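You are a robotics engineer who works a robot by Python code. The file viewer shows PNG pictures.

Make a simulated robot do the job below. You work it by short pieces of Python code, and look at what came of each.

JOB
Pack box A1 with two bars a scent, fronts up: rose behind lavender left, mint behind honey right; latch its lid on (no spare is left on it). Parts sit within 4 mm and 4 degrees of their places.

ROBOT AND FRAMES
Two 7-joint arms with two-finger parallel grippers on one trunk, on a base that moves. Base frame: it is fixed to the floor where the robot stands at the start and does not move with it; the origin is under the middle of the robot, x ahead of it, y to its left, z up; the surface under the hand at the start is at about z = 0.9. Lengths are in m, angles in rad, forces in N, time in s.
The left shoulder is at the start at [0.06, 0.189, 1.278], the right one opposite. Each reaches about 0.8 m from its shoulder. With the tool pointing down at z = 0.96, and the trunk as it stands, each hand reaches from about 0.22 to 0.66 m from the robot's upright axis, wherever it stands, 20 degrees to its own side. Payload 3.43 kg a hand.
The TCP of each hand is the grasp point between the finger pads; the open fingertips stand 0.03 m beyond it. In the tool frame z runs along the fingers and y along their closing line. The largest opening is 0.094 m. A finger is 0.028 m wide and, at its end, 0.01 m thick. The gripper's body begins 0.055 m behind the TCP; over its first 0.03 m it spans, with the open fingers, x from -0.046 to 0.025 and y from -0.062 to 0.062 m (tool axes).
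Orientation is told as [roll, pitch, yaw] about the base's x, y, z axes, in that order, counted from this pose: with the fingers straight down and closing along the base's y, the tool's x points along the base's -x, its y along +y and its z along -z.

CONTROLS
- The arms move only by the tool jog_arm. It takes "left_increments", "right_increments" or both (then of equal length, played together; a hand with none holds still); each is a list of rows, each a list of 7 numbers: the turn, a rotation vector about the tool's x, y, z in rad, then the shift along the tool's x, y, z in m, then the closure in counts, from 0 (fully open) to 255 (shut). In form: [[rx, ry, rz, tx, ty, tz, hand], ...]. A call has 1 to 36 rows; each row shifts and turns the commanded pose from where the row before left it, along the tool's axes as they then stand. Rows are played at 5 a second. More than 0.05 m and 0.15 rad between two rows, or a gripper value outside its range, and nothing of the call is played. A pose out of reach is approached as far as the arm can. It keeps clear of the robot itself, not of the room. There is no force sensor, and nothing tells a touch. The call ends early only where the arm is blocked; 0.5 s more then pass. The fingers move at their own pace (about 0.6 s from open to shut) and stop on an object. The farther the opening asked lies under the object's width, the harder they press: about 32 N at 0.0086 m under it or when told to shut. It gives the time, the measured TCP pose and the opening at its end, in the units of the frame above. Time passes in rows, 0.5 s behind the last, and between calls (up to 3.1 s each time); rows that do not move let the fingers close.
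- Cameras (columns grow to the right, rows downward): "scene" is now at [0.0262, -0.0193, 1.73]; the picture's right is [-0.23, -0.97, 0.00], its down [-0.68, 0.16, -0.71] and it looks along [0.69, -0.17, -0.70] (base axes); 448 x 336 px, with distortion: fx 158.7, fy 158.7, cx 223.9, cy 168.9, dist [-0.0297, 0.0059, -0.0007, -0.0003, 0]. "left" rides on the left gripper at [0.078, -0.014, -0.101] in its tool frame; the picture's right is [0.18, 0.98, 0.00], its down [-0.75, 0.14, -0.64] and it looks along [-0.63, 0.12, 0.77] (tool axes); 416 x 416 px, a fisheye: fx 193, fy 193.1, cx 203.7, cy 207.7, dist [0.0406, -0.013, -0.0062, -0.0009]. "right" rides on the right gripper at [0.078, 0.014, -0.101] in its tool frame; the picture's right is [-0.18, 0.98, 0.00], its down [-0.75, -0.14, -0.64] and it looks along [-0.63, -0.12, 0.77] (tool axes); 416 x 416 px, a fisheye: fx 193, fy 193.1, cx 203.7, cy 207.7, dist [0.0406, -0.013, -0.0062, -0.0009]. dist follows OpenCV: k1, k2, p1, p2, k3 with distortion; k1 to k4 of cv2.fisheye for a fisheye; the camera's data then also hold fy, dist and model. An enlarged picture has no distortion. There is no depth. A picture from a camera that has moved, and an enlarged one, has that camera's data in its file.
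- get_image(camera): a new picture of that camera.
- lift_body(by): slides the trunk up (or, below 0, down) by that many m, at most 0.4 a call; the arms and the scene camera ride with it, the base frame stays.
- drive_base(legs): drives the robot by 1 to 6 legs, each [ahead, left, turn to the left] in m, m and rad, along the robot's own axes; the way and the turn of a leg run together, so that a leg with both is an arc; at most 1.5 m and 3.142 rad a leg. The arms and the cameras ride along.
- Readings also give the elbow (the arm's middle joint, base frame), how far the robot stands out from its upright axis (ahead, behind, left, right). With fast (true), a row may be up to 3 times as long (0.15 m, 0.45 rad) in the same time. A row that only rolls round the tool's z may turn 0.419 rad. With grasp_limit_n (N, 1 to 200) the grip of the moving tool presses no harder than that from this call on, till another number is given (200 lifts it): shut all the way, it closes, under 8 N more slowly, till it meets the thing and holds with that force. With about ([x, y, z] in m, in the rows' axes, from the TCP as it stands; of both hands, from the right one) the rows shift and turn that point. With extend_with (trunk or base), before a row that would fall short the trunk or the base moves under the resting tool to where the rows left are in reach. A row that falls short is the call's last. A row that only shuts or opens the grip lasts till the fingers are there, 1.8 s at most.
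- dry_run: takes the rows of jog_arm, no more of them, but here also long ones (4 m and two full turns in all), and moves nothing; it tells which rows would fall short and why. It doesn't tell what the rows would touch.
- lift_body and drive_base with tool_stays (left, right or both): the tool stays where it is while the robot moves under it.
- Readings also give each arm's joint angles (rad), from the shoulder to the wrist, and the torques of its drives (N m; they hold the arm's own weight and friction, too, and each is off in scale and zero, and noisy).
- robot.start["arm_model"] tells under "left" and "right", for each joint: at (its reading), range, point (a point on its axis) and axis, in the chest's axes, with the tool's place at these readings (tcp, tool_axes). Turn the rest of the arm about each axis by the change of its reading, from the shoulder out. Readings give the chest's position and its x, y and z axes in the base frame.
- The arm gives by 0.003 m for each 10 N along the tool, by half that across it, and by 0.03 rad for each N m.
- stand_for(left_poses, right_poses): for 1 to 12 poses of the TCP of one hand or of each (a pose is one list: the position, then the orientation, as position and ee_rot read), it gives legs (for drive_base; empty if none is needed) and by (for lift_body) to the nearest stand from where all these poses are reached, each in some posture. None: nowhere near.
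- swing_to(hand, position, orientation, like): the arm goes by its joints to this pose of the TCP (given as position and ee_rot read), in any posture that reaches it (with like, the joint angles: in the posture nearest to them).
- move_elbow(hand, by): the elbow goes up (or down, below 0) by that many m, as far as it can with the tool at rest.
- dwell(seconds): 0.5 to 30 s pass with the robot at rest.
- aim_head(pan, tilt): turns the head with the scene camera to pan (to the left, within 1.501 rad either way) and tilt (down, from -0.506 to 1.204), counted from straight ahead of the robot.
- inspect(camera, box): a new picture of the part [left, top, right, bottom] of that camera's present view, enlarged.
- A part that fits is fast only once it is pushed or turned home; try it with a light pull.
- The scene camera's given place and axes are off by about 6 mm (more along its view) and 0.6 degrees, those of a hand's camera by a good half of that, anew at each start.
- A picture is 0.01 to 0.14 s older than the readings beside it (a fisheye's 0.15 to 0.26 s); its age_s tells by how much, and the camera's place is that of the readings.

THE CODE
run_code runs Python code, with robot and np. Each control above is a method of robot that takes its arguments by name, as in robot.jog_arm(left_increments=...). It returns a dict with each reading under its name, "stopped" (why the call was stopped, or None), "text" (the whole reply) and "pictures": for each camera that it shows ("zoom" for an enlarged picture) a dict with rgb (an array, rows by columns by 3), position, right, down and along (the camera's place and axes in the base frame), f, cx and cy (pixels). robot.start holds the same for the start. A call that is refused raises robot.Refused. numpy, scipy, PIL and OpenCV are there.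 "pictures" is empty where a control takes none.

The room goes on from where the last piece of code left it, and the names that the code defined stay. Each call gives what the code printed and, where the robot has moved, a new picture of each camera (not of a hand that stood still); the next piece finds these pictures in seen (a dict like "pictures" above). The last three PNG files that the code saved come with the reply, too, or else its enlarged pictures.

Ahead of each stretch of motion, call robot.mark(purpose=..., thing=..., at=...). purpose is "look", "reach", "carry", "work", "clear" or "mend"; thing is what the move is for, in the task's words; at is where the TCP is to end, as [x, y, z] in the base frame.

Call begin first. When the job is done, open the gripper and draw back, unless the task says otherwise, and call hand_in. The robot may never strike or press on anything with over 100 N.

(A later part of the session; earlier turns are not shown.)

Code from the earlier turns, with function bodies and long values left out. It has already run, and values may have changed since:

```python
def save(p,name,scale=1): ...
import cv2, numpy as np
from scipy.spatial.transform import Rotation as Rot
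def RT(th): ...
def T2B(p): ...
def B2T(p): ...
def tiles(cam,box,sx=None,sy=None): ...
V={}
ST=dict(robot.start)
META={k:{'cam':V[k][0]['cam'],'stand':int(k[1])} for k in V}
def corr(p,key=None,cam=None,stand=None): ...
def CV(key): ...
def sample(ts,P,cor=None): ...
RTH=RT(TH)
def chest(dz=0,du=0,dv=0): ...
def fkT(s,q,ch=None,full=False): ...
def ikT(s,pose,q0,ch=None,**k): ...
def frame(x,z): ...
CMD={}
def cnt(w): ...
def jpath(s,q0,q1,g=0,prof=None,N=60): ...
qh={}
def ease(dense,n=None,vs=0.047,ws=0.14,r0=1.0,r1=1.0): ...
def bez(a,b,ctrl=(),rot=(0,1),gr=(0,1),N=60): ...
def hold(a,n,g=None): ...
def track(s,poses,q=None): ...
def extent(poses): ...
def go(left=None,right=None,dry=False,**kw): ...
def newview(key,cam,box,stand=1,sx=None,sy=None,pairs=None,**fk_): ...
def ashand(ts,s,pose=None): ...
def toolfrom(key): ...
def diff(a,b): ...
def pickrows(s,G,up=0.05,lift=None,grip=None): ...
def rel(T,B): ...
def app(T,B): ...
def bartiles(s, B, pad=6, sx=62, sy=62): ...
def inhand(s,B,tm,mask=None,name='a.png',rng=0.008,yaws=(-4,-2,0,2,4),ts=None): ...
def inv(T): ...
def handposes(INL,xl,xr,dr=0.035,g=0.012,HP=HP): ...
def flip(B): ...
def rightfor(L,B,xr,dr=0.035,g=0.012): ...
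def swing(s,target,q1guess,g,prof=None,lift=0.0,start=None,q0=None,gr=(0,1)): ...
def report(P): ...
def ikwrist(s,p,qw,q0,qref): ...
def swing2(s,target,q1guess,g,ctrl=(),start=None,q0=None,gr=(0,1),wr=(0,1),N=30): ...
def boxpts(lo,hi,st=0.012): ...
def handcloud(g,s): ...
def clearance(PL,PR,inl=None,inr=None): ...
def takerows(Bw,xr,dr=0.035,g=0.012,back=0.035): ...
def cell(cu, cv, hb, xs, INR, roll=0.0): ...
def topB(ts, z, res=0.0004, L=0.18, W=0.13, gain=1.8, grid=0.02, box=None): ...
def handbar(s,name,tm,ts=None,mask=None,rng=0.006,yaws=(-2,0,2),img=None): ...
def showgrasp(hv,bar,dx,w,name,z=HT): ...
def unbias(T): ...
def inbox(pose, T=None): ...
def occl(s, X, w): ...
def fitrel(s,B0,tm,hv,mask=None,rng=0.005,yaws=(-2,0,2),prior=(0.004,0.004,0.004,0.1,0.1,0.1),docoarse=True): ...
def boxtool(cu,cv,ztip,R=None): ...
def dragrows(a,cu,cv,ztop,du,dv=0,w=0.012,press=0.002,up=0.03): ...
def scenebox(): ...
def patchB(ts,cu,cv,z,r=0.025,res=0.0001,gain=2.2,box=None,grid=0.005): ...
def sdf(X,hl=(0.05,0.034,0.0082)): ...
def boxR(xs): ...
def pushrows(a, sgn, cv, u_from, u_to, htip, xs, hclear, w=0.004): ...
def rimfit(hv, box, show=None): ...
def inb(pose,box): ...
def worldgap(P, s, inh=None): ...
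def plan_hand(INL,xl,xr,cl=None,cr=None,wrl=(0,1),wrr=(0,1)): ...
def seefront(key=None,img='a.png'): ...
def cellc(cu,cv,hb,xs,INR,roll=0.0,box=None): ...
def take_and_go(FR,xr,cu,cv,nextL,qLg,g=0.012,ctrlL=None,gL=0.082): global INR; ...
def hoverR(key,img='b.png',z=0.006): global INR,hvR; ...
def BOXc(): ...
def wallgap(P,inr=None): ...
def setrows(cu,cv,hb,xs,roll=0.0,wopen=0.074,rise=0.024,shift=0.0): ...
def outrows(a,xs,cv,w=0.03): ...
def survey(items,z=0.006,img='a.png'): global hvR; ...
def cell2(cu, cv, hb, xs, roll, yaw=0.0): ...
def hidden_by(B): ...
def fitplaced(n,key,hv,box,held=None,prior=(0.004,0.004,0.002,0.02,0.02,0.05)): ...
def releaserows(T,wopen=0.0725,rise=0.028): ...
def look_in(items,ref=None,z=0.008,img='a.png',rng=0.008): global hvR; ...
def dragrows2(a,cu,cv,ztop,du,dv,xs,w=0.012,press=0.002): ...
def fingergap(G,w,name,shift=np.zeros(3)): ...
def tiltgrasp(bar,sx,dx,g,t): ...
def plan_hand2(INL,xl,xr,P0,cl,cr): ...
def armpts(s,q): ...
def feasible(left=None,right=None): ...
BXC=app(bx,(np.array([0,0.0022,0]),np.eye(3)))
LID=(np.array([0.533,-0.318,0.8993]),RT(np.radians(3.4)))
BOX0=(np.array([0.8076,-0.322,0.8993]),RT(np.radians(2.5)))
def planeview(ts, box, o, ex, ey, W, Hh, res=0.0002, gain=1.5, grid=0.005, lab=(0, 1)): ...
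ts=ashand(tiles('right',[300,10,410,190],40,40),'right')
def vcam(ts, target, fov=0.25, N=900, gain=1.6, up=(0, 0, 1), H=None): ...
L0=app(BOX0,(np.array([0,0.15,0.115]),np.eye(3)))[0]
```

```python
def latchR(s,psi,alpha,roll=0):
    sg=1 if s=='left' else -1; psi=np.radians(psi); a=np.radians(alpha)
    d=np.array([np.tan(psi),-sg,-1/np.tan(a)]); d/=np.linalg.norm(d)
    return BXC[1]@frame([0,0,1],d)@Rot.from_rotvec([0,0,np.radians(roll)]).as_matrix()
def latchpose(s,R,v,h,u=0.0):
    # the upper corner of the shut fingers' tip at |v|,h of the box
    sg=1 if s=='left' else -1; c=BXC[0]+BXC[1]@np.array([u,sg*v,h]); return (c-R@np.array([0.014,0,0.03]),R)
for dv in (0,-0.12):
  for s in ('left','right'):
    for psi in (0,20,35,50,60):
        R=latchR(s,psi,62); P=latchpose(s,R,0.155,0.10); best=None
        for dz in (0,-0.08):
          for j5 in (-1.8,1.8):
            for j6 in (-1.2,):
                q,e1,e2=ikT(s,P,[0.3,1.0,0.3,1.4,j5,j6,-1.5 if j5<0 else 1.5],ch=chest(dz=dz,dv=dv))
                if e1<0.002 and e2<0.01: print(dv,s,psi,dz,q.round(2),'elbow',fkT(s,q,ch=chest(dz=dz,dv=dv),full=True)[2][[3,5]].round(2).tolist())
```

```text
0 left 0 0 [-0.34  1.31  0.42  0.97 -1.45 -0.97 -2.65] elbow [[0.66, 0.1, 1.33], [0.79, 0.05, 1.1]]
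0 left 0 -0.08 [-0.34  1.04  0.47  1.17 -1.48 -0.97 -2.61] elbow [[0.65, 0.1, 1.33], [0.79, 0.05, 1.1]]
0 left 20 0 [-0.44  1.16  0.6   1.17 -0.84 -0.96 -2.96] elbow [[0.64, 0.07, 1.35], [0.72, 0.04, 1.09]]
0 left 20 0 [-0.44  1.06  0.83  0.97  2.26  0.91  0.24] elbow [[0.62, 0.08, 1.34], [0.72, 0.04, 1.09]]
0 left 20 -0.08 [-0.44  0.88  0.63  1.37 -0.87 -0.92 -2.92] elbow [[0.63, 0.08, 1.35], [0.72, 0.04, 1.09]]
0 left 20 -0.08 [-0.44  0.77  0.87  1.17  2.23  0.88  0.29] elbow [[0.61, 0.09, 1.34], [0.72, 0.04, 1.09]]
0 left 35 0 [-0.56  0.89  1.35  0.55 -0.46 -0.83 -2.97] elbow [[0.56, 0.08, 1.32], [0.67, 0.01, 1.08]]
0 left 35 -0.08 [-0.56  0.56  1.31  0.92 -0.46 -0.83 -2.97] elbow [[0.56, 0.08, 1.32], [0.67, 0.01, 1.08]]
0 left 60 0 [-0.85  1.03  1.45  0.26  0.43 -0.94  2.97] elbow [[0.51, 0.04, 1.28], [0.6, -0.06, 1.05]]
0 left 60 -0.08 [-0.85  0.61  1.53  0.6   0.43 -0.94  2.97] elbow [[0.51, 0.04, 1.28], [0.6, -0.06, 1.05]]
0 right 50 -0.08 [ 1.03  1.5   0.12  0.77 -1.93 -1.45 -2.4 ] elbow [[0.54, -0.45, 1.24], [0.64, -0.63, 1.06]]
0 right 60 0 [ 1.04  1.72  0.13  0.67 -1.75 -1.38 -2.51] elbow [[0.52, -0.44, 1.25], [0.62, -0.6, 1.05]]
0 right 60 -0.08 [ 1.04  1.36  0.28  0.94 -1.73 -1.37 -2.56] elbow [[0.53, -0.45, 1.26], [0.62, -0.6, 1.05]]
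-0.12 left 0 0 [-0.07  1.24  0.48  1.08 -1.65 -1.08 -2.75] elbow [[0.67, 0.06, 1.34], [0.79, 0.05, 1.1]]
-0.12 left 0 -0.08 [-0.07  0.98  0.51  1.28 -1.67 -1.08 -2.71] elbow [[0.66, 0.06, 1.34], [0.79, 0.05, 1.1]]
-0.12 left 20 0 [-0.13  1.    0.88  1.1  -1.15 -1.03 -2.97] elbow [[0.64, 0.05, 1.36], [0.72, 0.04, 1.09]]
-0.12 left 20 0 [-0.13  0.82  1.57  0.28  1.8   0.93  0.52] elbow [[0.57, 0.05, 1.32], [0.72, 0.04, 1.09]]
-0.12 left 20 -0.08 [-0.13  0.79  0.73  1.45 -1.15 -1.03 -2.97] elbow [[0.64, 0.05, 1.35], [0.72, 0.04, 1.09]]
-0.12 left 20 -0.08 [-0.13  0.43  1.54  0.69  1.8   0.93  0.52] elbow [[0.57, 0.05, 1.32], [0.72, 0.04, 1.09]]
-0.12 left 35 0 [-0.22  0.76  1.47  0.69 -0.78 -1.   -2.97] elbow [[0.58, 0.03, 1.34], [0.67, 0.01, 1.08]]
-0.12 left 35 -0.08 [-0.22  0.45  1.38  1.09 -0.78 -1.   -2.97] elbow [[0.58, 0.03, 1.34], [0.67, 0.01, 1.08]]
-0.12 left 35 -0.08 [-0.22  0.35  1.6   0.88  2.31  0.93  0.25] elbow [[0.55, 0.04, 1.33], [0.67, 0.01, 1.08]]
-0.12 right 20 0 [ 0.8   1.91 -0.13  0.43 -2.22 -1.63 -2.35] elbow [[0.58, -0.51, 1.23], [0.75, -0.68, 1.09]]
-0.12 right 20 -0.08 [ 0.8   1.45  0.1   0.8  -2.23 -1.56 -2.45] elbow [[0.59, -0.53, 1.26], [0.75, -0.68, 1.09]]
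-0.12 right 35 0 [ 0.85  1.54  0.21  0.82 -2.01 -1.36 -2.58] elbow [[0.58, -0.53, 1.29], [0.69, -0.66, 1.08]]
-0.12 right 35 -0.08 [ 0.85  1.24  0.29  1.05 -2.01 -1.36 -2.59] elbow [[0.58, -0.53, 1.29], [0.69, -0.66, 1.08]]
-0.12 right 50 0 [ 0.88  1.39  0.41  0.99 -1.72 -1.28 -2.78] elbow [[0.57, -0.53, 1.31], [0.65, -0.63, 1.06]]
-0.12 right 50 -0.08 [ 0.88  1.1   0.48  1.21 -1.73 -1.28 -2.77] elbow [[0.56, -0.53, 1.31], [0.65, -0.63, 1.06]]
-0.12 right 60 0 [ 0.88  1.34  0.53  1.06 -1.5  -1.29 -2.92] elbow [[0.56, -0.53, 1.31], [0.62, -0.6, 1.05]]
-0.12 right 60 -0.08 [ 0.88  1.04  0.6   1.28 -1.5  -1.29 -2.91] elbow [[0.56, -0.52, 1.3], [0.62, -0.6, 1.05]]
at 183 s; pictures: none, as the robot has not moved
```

```python
LIDc=app(LID,(np.array([-0.0035,-0.003,0]),np.eye(3)))
Rl=frame(LIDc[1]@np.array([0,-1.,0]),[0,0,-1])
ph=LIDc[0]+LIDc[1]@np.array([-0.0885,0,0.0185+0.028+0.03])
for g in ([0.9,0.3,1.0,2.3,0,-0.6,-2.5],[0.9,0.0,1.5,2.0,0,-0.6,-2.5],[1.1,0.6,0.6,2.5,0,-0.6,-2.7]):
    q,e1,e2=ikT('right',(ph,Rl),g); print(q.round(2),e1,e2,fkT('right',q,full=True)[2][[2,3,5]].round(2).tolist())
for psi,roll in ((10,0),(10,-25),(10,25),(0,0),(0,25),(0,-25)):
    R=latchR('left',psi,63,roll); q,e1,e2=ikT('left',(np.array([0.64,0.02,1.06]),R),[0,0.8,0.6,1.8,-1.5,-1.2,-2.6]); print(psi,roll,R[:,0].round(2),q.round(2),round(e1,4),round(e2,4))
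print(ph)
```

```text
[ 1.14  0.61  0.99  1.99 -0.   -0.45 -2.77] 3.545704211343442e-05 4.608396102641272e-05 [[0.41, -0.26, 1.48], [0.48, -0.41, 1.44], [0.44, -0.33, 1.18]]
[ 1.14  0.28  1.39  1.73 -0.   -0.26 -2.77] 3.712014163051238e-05 8.78050650441841e-05 [[0.39, -0.22, 1.5], [0.45, -0.36, 1.45], [0.44, -0.33, 1.18]]
[ 1.14  0.88  0.62  2.22 -0.   -0.59 -2.77] 1.8447271474824745e-05 1.0100859067021077e-05 [[0.42, -0.29, 1.45], [0.49, -0.44, 1.43], [0.44, -0.33, 1.18]]
10 0 [ 0.09 -0.44  0.89] [ 0.    0.24  1.63  1.15 -1.46 -1.08 -2.97] 0.0095 0.0431
10 -25 [ 0.5  -0.31  0.81] [-0.    0.73  0.89  1.76 -1.25 -1.17 -2.97] 0.0 0.0002
10 25 [-0.33 -0.49  0.81] [-0.03  0.21  1.63  0.96 -1.72 -1.04 -2.97] 0.0449 0.2083
0 0 [ 0.02 -0.45  0.89] [ 0.01  0.3   1.6   1.09 -1.63 -1.1  -2.97] 0.0001 0.0006
0 25 [-0.41 -0.43  0.81] [-0.02  0.31  1.63  0.81 -1.86 -1.12 -2.97] 0.0365 0.1662
0 -25 [ 0.44 -0.4   0.81] [ 0.01  0.83  0.71  1.79 -1.46 -1.11 -2.91] 0.0 0.0001
[ 0.44133985 -0.32645091  0.9758    ]
at 183 s; pictures: none, as the robot has not moved
```

```python
gL=cnt(0.032)
dR,QR=swing2('right',(ph,Rl),[1.14,0.45,1.15,1.9,0,-0.35,-2.77],gL,ctrl=[(0.68,-0.30,1.13),(0.47,-0.325,1.12)],gr=(0.2,0.7))
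tilt=[round(np.degrees(np.arccos(-p[1][2,2]))) for p in dR]; print(tilt); print(QR[::5].round(2))
PR=ease(dR,r0=1.5,r1=2.5); print(len(PR),worldgap(PR,'right'))
RLs=latchR('left',10,66,-90); pLs=np.array([0.615,0.03,1.07])
q,e1,e2=ikT('left',(pLs,RLs),[0,0.8,0.6,1.8,-1.5,-1.2,-1.7]); print(q.round(2),e1,e2)
dL,QL=swing2('left',(pLs,RLs),q,255,ctrl=[(0.66,0.36,1.22),(0.63,0.15,1.12)],gr=(0.3,0.9))
print(QL[::5].round(2))
PL=ease(dL,r0=1.5,r1=2); print(len(PL),worldgap(PL,'left'))
n=max(len(PL),len(PR)); PR=ease(dR,n,r0=1.5,r1=2.5); PL=ease(dL,n,r0=1.5,r1=2)
print(clearance(PL,PR)); feasible(PL,PR)
```

```text
[0, 0, 0, 0, 0, 0, 1, 1, 1, 1, 1, 0, 0, 0, 0, 0, 0, 0, 1, 1, 1, 1, 2, 2, 2, 2, 2, 1, 1, 1, 0]
[[ 0.25  0.87  0.14  1.58 -0.    0.56 -1.86]
 [ 0.31  0.62  0.31  1.8  -0.    0.4  -2.01]
 [ 0.41  0.42  0.46  2.01 -0.    0.25 -2.17]
 [ 0.56  0.3   0.6   2.16 -0.    0.09 -2.32]
 [ 0.76  0.27  0.75  2.21 -0.   -0.06 -2.47]
 [ 0.99  0.32  0.95  2.12 -0.   -0.22 -2.62]
 [ 1.14  0.47  1.16  1.88 -0.   -0.37 -2.77]]
12 [27, 36, 42, 44, 153, 146, 133, 114, 86, 52, 28, 20]
[ 0.07  0.81  0.8   1.91 -1.29 -1.24 -1.97] 1.683056257396023e-05 7.467830324619913e-05
[[ 0.91  0.74 -0.23  1.91  0.    0.72 -2.18]
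 [ 0.69  0.47 -0.06  2.21 -0.21  0.39 -2.15]
 [ 0.49  0.31  0.1   2.42 -0.43  0.06 -2.11]
 [ 0.34  0.27  0.26  2.52 -0.64 -0.26 -2.08]
 [ 0.24  0.36  0.44  2.47 -0.86 -0.59 -2.04]
 [ 0.17  0.55  0.64  2.26 -1.07 -0.91 -2.01]
 [ 0.07  0.81  0.8   1.91 -1.29 -1.24 -1.97]]
19 [127, 129, 210, 206, 201, 194, 186, 177, 166, 155, 143, 132, 122, 113, 106, 101, 94, 88, 84]
[722 690 648 606 568 536 511 491 467 442 421 403 388 374 355 337 317 303
 298]
19 rows: every row is in reach
at 183 s; pictures: scene
```

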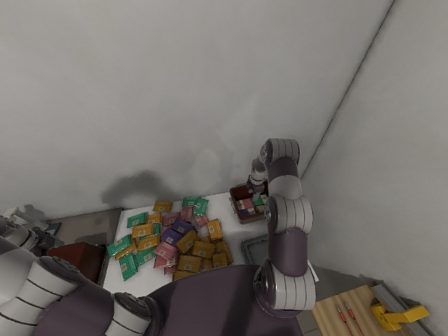

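```python
dL,QL=swing2('left',(pLs,RLs),q,255,ctrl=[(0.69,0.38,1.21),(0.66,0.17,1.11)],gr=(0.3,0.9))
PL=ease(dL,r0=1.5,r1=2); PR=ease(dR,len(PL)-3,r0=1.5,r1=3); print(worldgap(PL,'left'),QL[:,3].max())
if feasible(PL,PR):
    robot.mark(purpose='reach',thing='lid of box A1',at=T2B(ph-np.array([0,0,0.035])).tolist())
    r=go(PL,PR); print(ST['chest position'])
```

```text
[126, 126, 206, 202, 195, 187, 178, 168, 157, 146, 134, 124, 114, 107, 101, 97, 92, 88, 84] 2.4386612127402953
19 rows: every row is in reach
left at [0.6128 0.0301 1.0684] off mm [-2.2  0.1 -1.6] mrad [-0. -0.  2.] width 0.0001 q [0.073, 1.002, 0.382, 2.234, -1.257, -1.265, -2.068]
right at [ 0.4409 -0.3273  0.978 ] off mm [-0.5 -0.8  2.2] mrad [-0.  2. -3.] width 0.0316 q [1.147, 0.747, 0.656, 2.269, 0.002, -0.531, -2.772]
19 rows, t 188.3
[0.3009, -0.0867, 1.3256]
at 188 s; pictures: scene, right, left
```

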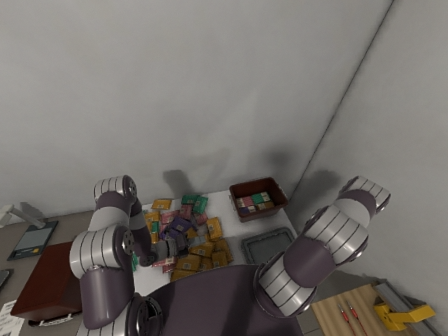

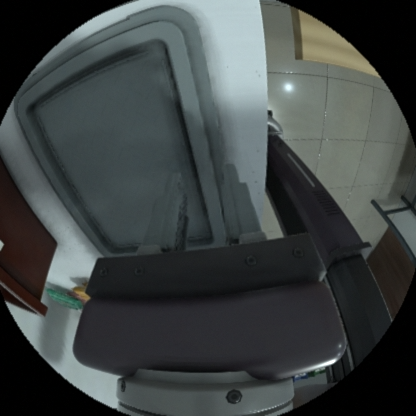

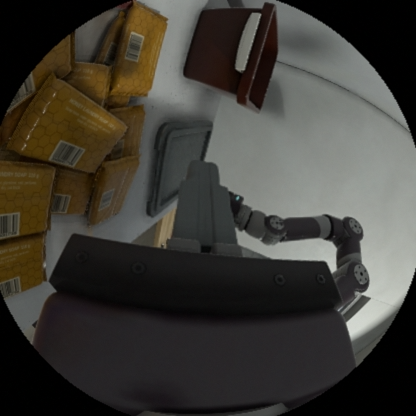

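```python
HV0=tiles('right',[10,4,280,262],50,50); HV0pose=CMD['right']
hv=ashand(HV0,'right')
save(topB(hv,0.0185,res=0.0003,L=0.165,W=0.125,box=LIDc,gain=1.8,grid=0.01),'a.png')
im,pj=vcam(hv,LIDc[0]+LIDc[1]@np.array([-0.0885,0,0.03]),fov=0.33,N=900,gain=1.8); save(im,'b.png')
LV0=tiles('left',[176,2,288,220],40,40); LV0pose=CMD['left']
im,pj=vcam(ashand(LV0,'left'),BXC[0]+np.array([0,0.1,0.1]),fov=0.42,N=1000,H=800,gain=1.8); save(im,'c.png')
SV0=[corr(p,cam='scene',stand=1) for p in tiles('scene',[222,170,304,275],28,27)]
```

```text
at 188 s; pictures: a.png, b.png, c.png
```

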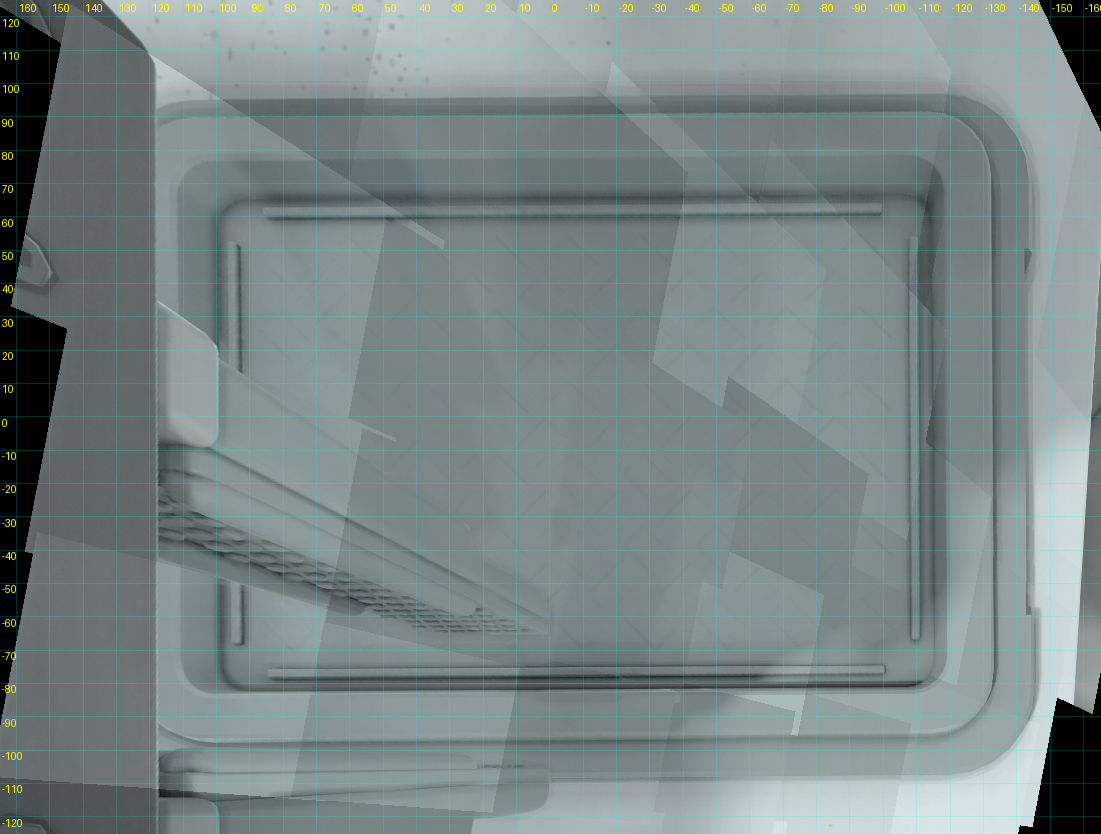

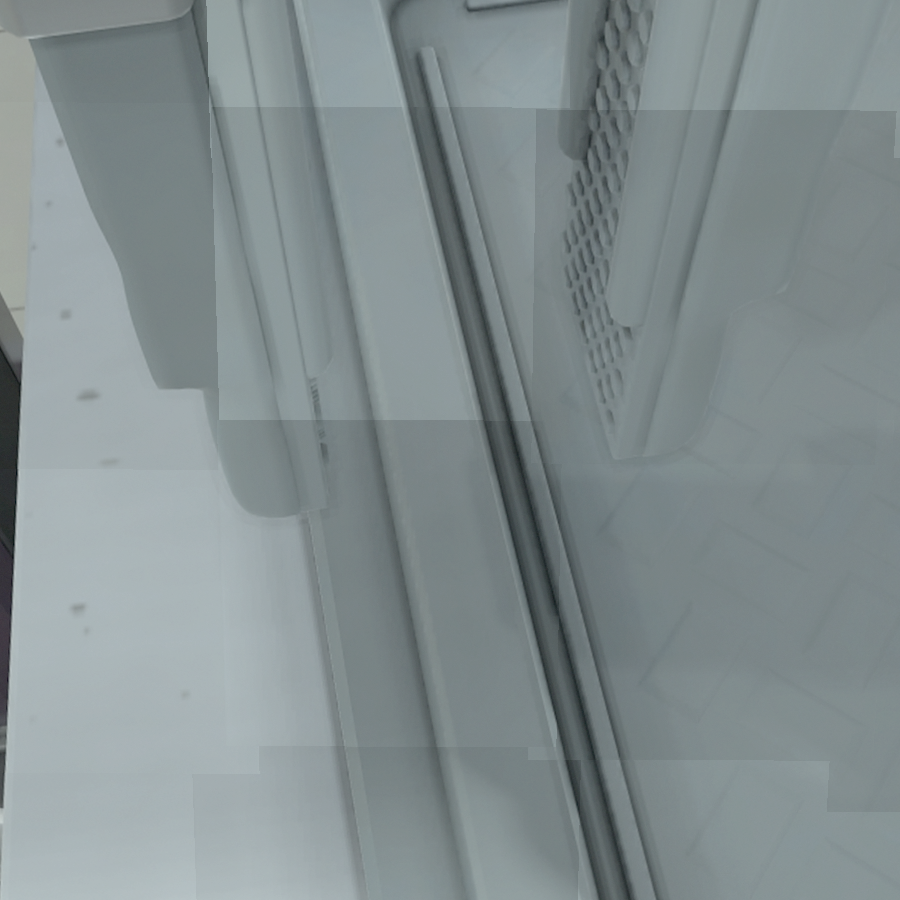

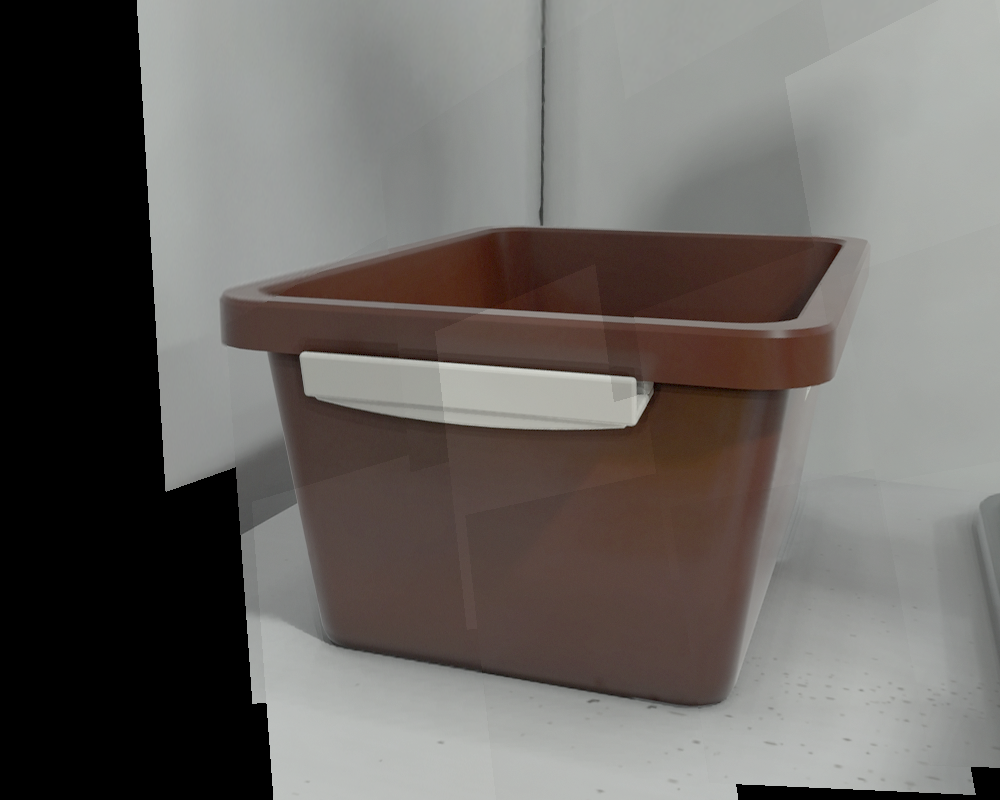

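```python
LIDg=app(LIDc,(np.array([-0.0005,-0.001,0]),RT(np.radians(0.4))))
Rg=frame(LIDg[1]@np.array([0,-1.,0]),[0,0,-1]); pg=LIDg[0]+LIDg[1]@np.array([-0.0885,0,0]); pg[2]=0.9395
d=bez(CMD['right'],(pg,Rg,cnt(0.026)),rot=(0,0.6),gr=(0,0.5)); P=ease(d,4,r0=1,r1=3)
if feasible(None,P):
    r=go(None,P); print(ST['chest position'],ST['right_joint torques'])
    HV1=tiles('right',[10,4,280,262],50,50); hv=ashand(HV1,'right')
    save(topB(hv,0.0155,res=0.0003,L=0.165,W=0.125,box=LIDg,gain=1.8,grid=0.01),'a.png')
    im,pj=vcam(hv,pg+np.array([0,0,-0.025]),fov=0.25,N=900,gain=1.5); save(im,'b.png')
```

```text
4 rows: every row is in reach
right at [ 0.4383 -0.3278  0.9418] off mm [-2.6  0.3  2.3] mrad [ 1.  5. -2.] width 0.0256 q [1.154, 0.873, 0.693, 2.145, 0.003, -0.567, -2.789]
4 rows, t 189.4
[0.3008, -0.0868, 1.3256] [-0.62, -11.28, -2.85, 2.53, -0.04, -0.1, -0.12]
at 189 s; pictures: scene, right, a.png, b.png
```

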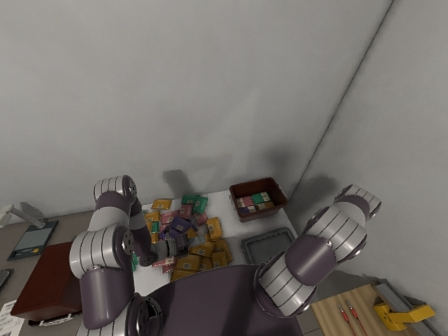

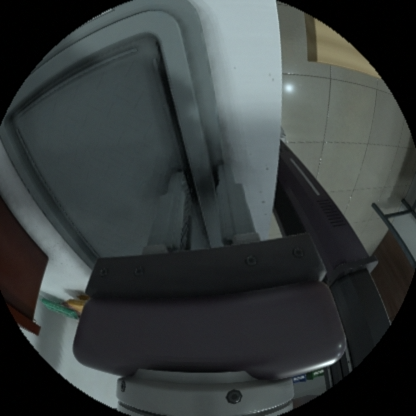

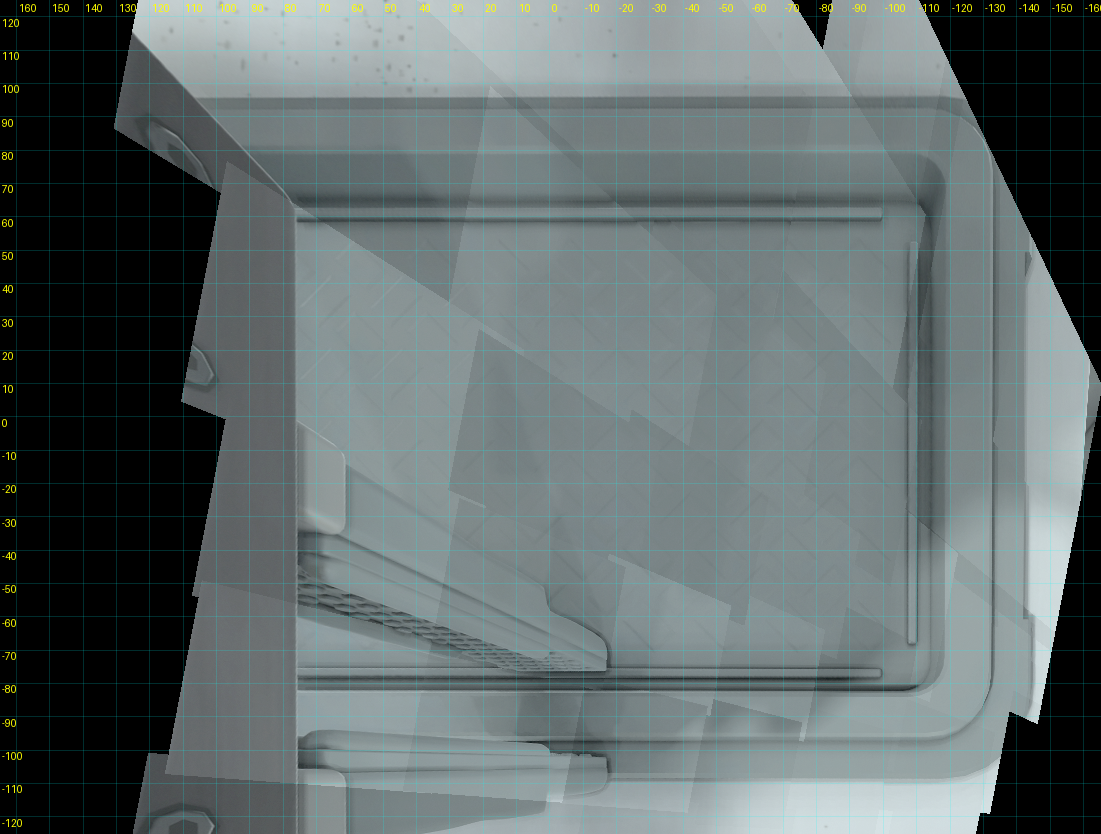

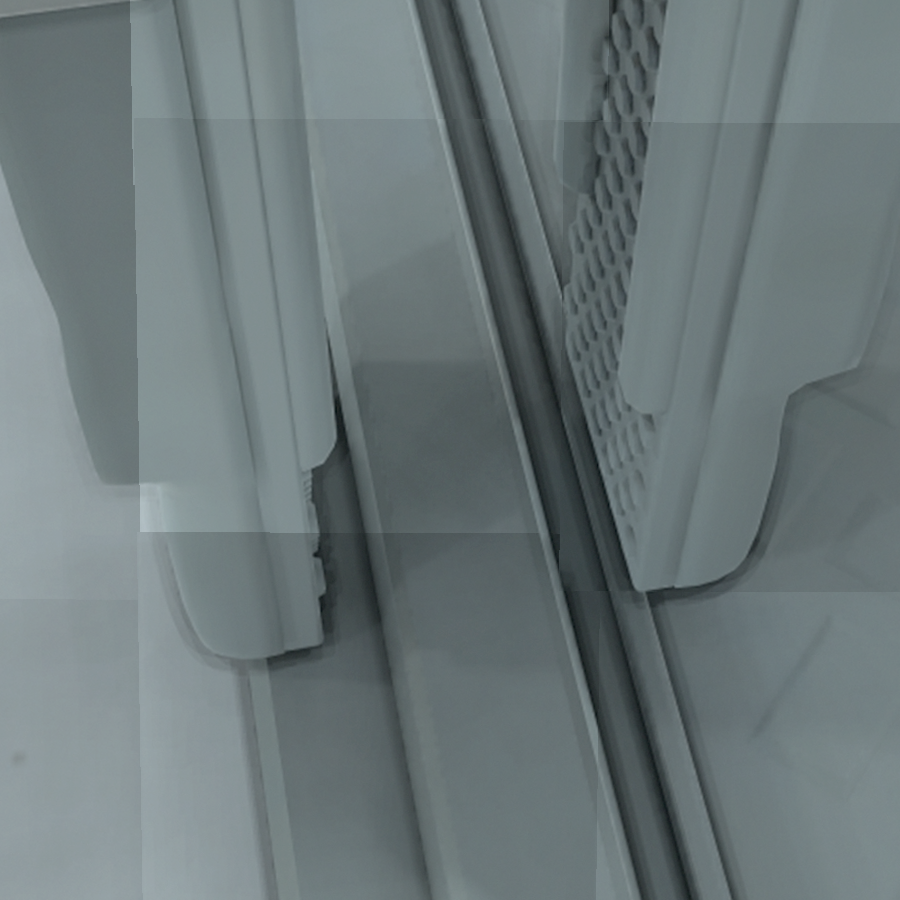

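```python
pg2=pg+np.array([-0.0005,0,-0.0022])
P=[(pg2,Rg,cnt(0.022)),(pg2,Rg,255),(pg2,Rg,255)]
r=go(None,P,grasp_limit_n=200); print(ST['right_joint torques'])
HV2=tiles('right',[10,4,280,262],50,50); hv=ashand(HV2,'right'); HV2pose=CMD['right']
save(topB(hv,0.015,res=0.0003,L=0.165,W=0.125,box=LIDg,gain=1.8,grid=0.01),'a.png')
im,pj=vcam(hv,pg+np.array([0,0,-0.025]),fov=0.25,N=900,gain=1.5); save(im,'b.png')
```

```text
right at [ 0.4382 -0.3279  0.9419] off mm [-2.2  0.2  4.6] mrad [ 1.  5. -2.] width 0.0135 q [1.155, 0.873, 0.691, 2.143, 0.003, -0.565, -2.791]
3 rows, t 190.3
[-0.93, -9.97, -3.03, 1.72, 0.17, 0.31, -0.1]
at 190 s; pictures: scene, right, a.png, b.png
```

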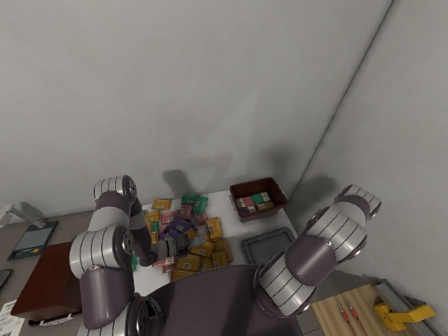

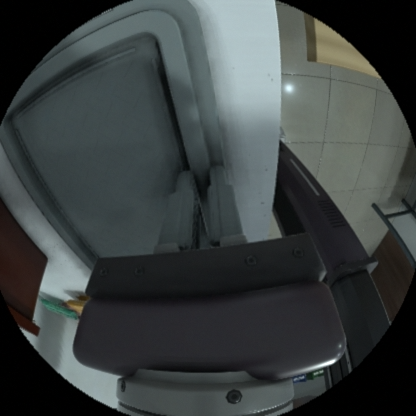

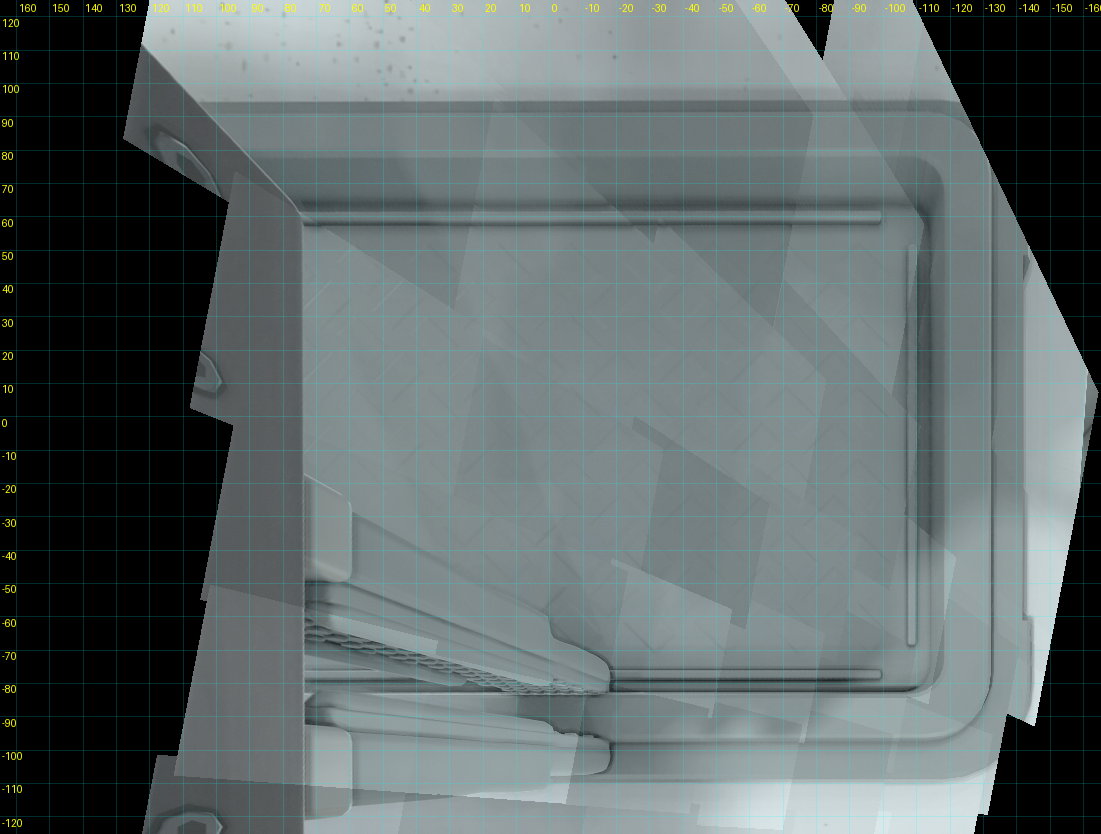

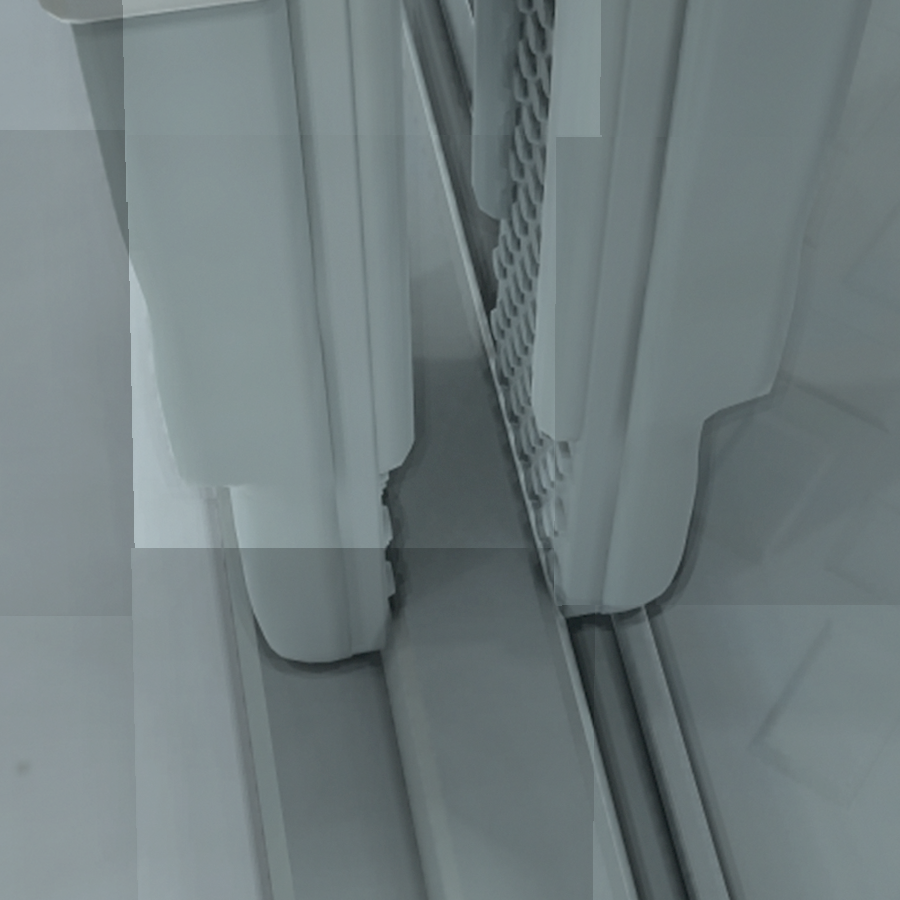

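```python
robot.mark(purpose='carry',thing='lid of box A1',at=T2B(BXC[0]+BXC[1]@np.array([-0.089,0,0.17])).tolist())
P=[(pg2+np.array([0,0,z]),Rg,255) for z in (0.004,0.010,0.018,0.026)]
r=go(None,P); print(ST['right_joint torques'])
HV3=tiles('right',[10,4,280,262],50,50); hv=ashand(HV3,'right',HV2pose)
save(topB(hv,0.015,res=0.0003,L=0.165,W=0.125,box=LIDg,gain=1.8,grid=0.01),'a.png')
im,pj=vcam(hv,pg+np.array([0,0,-0.025]),fov=0.25,N=900,gain=1.5); save(im,'b.png')
lv=ashand(tiles('left',[130,100,260,240],45,47),'left'); im,pj=vcam(lv,LIDg[0]+np.array([0,0.05,0.03]),fov=0.33,N=1000,H=600,gain=1.8); save(im,'c.png')
```

```text
right at [ 0.4395 -0.3296  0.9649] off mm [-0.9 -1.5  1.6] mrad [ 2.  2. -0.] width 0.0135 q [1.157, 0.787, 0.672, 2.22, 0.002, -0.538, -2.791]
4 rows, t 191.6
[-0.39, -12.08, -3.18, 2.97, -0.09, -0.14, -0.1]
at 192 s; pictures: scene, right, a.png, b.png, c.png
```

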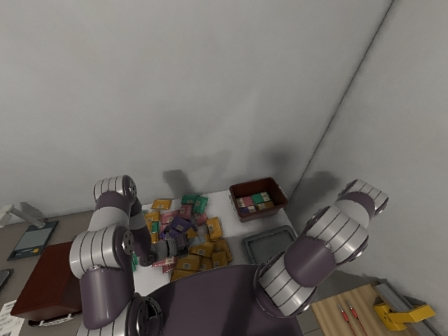

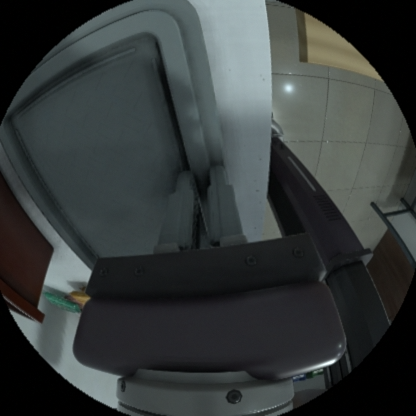

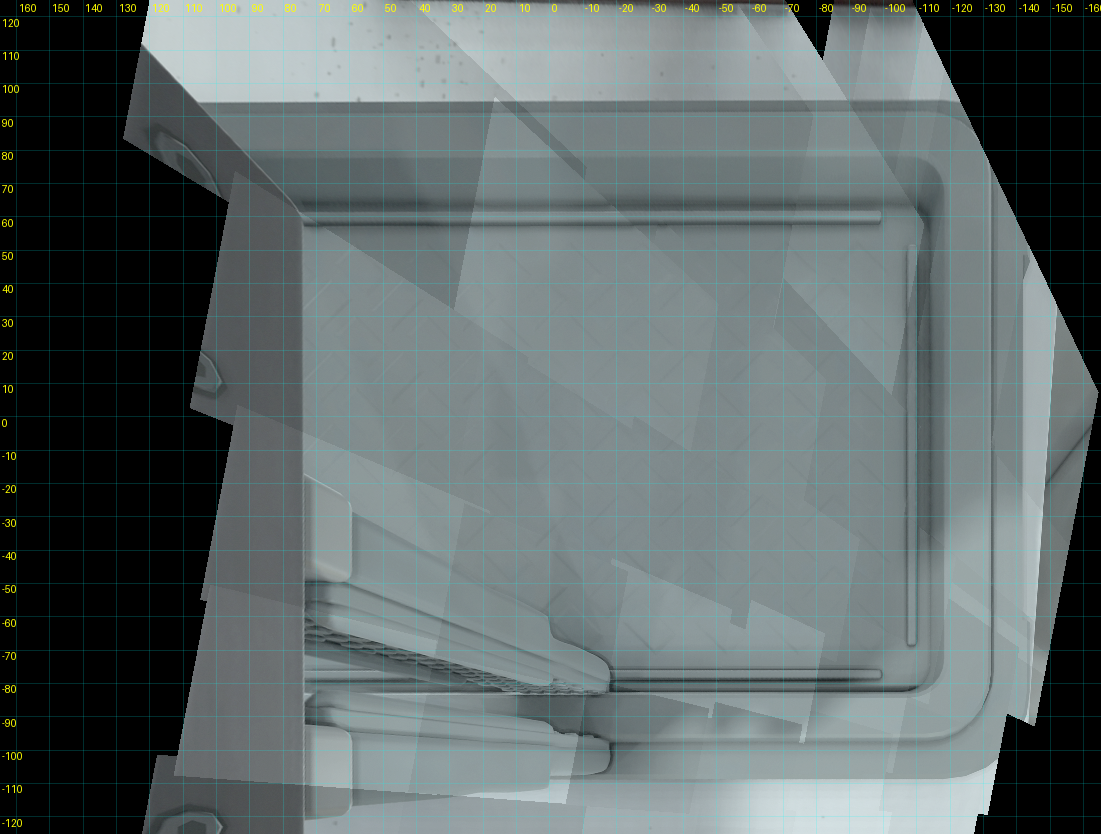

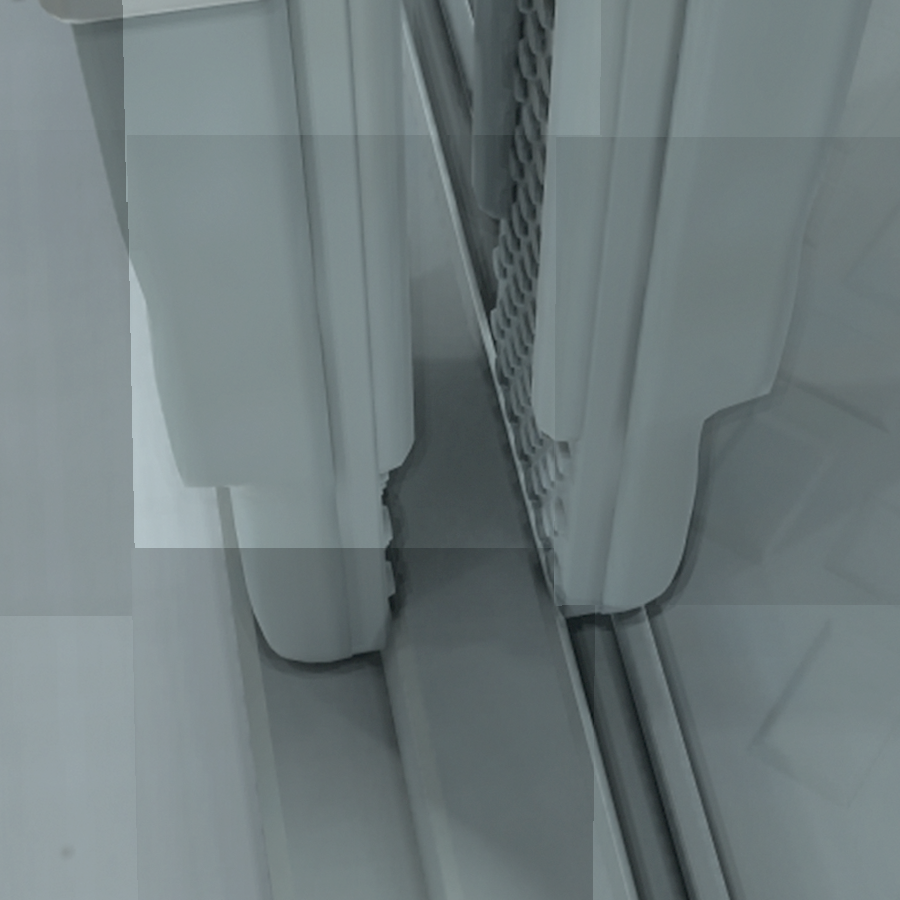

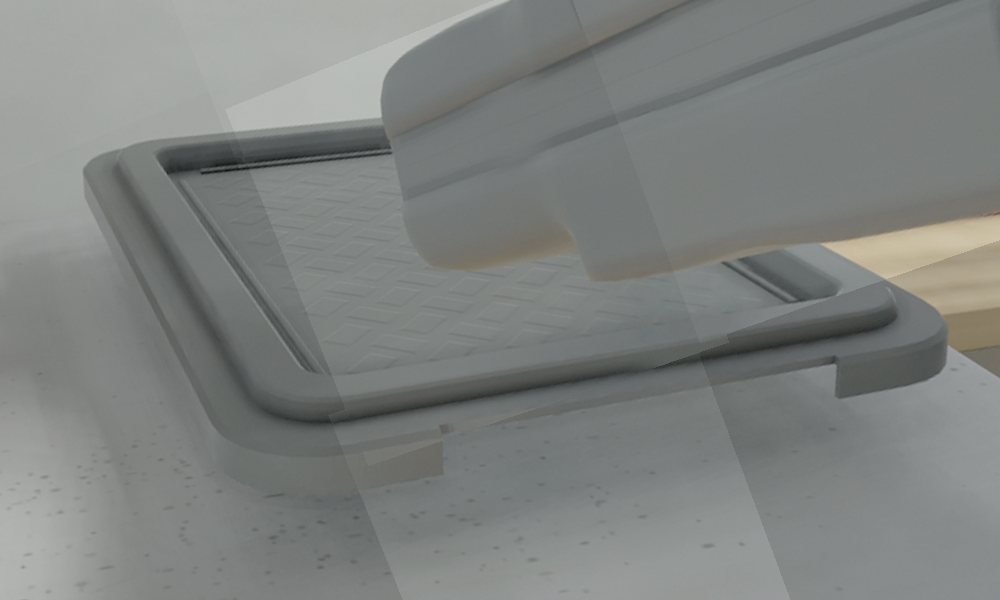

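```python
lidw=app(LIDg,(np.array([-0.0023,-0.0009,-0.0049]),np.eye(3)))
LIN=rel(HV2pose,lidw)
# the tool stood 5 mrad askew about v when it shut on the level lid: pivot the lid about the pinch
Rc=Rot.from_rotvec(Rg.T@np.array([-0.001,-0.004,0])).as_matrix(); piv=np.array([0,0,0.027]); LIN=(piv+Rc@(LIN[0]-piv),Rc@LIN[1])
def lidtool(du,dv,h,yaw=0,box=None,rx=0,ry=0):
    b=box or BXC; return app(app(b,(np.array([du,dv,h]),Rot.from_euler('xyz',[rx,ry,yaw]).as_matrix())),inv(LIN))
tg=lidtool(0,0,0.1345+0.013); print(tg[0])
qg,_,_=ikT('right',tg,[0.4,0.6,0.3,1.9,0,0.3,-2.0]); print(qg.round(2))
a=CMD['right'][0]
dC,QC=swing2('right',tg,qg,255,ctrl=[a+np.array([0,0,0.11]),a+np.array([0.0,0,0.17]),tg[0]+np.array([-0.12,0,0.06]),tg[0]+np.array([-0.03,0,0.03])],N=40)
print([round(np.degrees(np.arccos(-p[1][2,2])),1) for p in dC][::2]); print(QC[::8].round(2))
LP=np.array([(x,y,0) for x in np.linspace(-.108,.108,23) for y in np.linspace(-.147,.147,9)])
def lidgap(P):
    out=[]
    for p in P:
        L=app(p[:2],LIN); X=(LP@L[1].T+L[0]-BXC[0])@BXC[1]; d=np.linalg.norm(np.maximum(np.abs(X[:,:2])-[0.1035,0.162],0),axis=1); out.append(int(1e3*np.hypot(d,np.maximum(X[:,2]-0.135,0)).min()))
    return out
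PC=ease(dC,15,vs=0.035,r0=3,r1=4); print(len(PC),lidgap(PC)); feasible(None,PC)
```

```text
[ 0.72328815 -0.32216906  1.09089977]
[ 0.39  0.62  0.26  1.84 -0.    0.42 -1.99]
code116:11: RuntimeWarning: invalid value encountered in arccos
  print([round(np.degrees(np.arccos(-p[1][2,2])),1) for p in dC][::2]); print(QC[::8].round(2))
[np.float64(nan), np.float64(0.3), np.float64(0.2), np.float64(0.2), np.float64(0.8), np.float64(1.6), np.float64(2.7), np.float64(4.0), np.float64(5.0), np.float64(5.5), np.float64(6.2), np.float64(6.6), np.float64(6.8), np.float64(6.7), np.float64(6.3), np.float64(5.8), np.float64(5.0), np.float64(4.0), np.float64(2.8), np.float64(1.4), np.float64(0.2)]
[[ 1.15  0.79  0.67  2.22  0.   -0.54 -2.79]
 [ 1.1   0.46  0.53  2.49  0.   -0.35 -2.63]
 [ 0.86  0.23  0.42  2.56 -0.   -0.15 -2.47]
 [ 0.6   0.25  0.33  2.4  -0.    0.04 -2.31]
 [ 0.45  0.41  0.3   2.11 -0.    0.23 -2.15]
 [ 0.39  0.62  0.26  1.84 -0.    0.42 -1.99]]
15 [68, 70, 63, 52, 36, 29, 39, 47, 48, 45, 38, 29, 20, 14, 12]
15 rows: every row is in reach
at 192 s; pictures: scene
```

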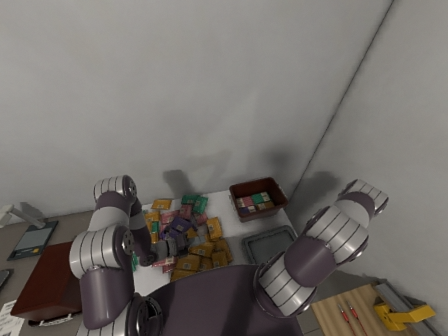

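```python
for wr in ((0,1),(0.1,1),(0.2,1),(0,0.8),(0.15,0.9)):
    dC,QC=swing2('right',tg,qg,255,ctrl=[a+np.array([0,0,0.10]),a+np.array([0.01,0,0.16]),tg[0]+np.array([-0.12,0,0.05]),tg[0]+np.array([-0.03,0,0.03])],N=40,wr=wr)
    PC=ease(dC,15,vs=0.035,r0=3,r1=4)
    print(wr,[float(round(np.degrees(p[1][0,2]),1)) for p in dC][::4],QC[:,3].max().round(2),lidgap(PC))
```

```text
(0, 1) [0.0, -0.2, 0.1, 1.0, 2.4, 4.0, 5.0, 5.1, 4.3, 2.5, -0.2] 2.54 [68, 70, 62, 50, 34, 22, 32, 39, 42, 40, 35, 27, 20, 14, 12]
(0.1, 1) [0.0, 1.0, 1.3, 2.3, 3.9, 5.3, 6.2, 6.1, 5.0, 2.9, -0.2] 2.56 [66, 65, 62, 57, 38, 26, 32, 39, 41, 40, 34, 26, 19, 14, 12]
(0.2, 1) [0.0, 1.0, 2.8, 4.1, 5.9, 7.0, 7.7, 7.4, 5.9, 3.4, -0.2] 2.56 [66, 65, 60, 44, 35, 31, 33, 40, 41, 39, 33, 25, 18, 13, 12]
(0, 0.8) [0.0, -0.5, -0.6, -0.3, 0.3, 0.7, 0.5, -0.4, -2.3, -0.8, -0.2] 2.51 [68, 68, 59, 46, 27, 18, 31, 39, 42, 41, 31, 26, 21, 15, 12]
(0.15, 0.9) [0.0, 1.0, 1.9, 2.7, 3.9, 4.8, 5.0, 4.1, 2.1, -0.8, -0.2] 2.56 [66, 65, 60, 51, 37, 27, 31, 39, 42, 40, 36, 30, 21, 15, 12]
at 192 s; pictures: none, as the robot has not moved
```

```python
dC,QC=swing2('right',tg,qg,255,ctrl=[a+np.array([0,0,0.115]),a+np.array([0.015,0,0.175]),tg[0]+np.array([-0.12,0,0.05]),tg[0]+np.array([-0.03,0,0.03])],N=40,wr=(0,0.85))
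PC=ease(dC,16,vs=0.035,r0=3,r1=4); print([float(round(np.degrees(p[1][0,2]),1)) for p in PC],lidgap(PC),QC[:,3].max())
if feasible(None,PC):
    r=go(None,PC); print(ST['chest position'])
    HV4=tiles('right',[4,4,300,262],50,50); HV4pose=CMD['right']; hv=ashand(HV4,'right',HV2pose)
    save(topB(hv,0.015,res=0.0004,L=0.185,W=0.135,box=LIDg,gain=1.8,grid=0.01),'a.png')
    LV1=tiles('left',[176,2,310,130],45,43)
    im,pj=vcam(ashand(LV1,'left'),BXC[0]+np.array([0,0.1,0.135]),fov=0.38,N=1200,H=600,gain=1.8); save(im,'c.png')
    SV1=[corr(p,cam='scene',stand=1) for p in tiles('scene',[222,165,304,225],28,30)]
    im,pj=vcam(SV1,BXC[0]+np.array([0,0,0.135]),fov=0.24,N=900,H=700,gain=1.5); save(im,'b.png')
```

```text
[-0.0, -0.1, -0.2, -0.0, 0.4, 1.2, 2.0, 2.5, 2.6, 2.2, 1.4, 0.0, -1.2, -0.5, -0.3, -0.2] [68, 70, 63, 52, 38, 25, 33, 42, 46, 46, 43, 38, 26, 20, 15, 12] 2.5484319174221235
16 rows: every row is in reach
right at [ 0.723  -0.3243  1.0941] off mm [-0.2 -2.1  3.2] mrad [ 3.  2. -5.] width 0.0135 q [0.398, 0.63, 0.239, 1.854, 0.002, 0.424, -2.0]
16 rows, t 195.1
[0.302, -0.0865, 1.3284]
at 195 s; pictures: scene, right, a.png, c.png, b.png
```

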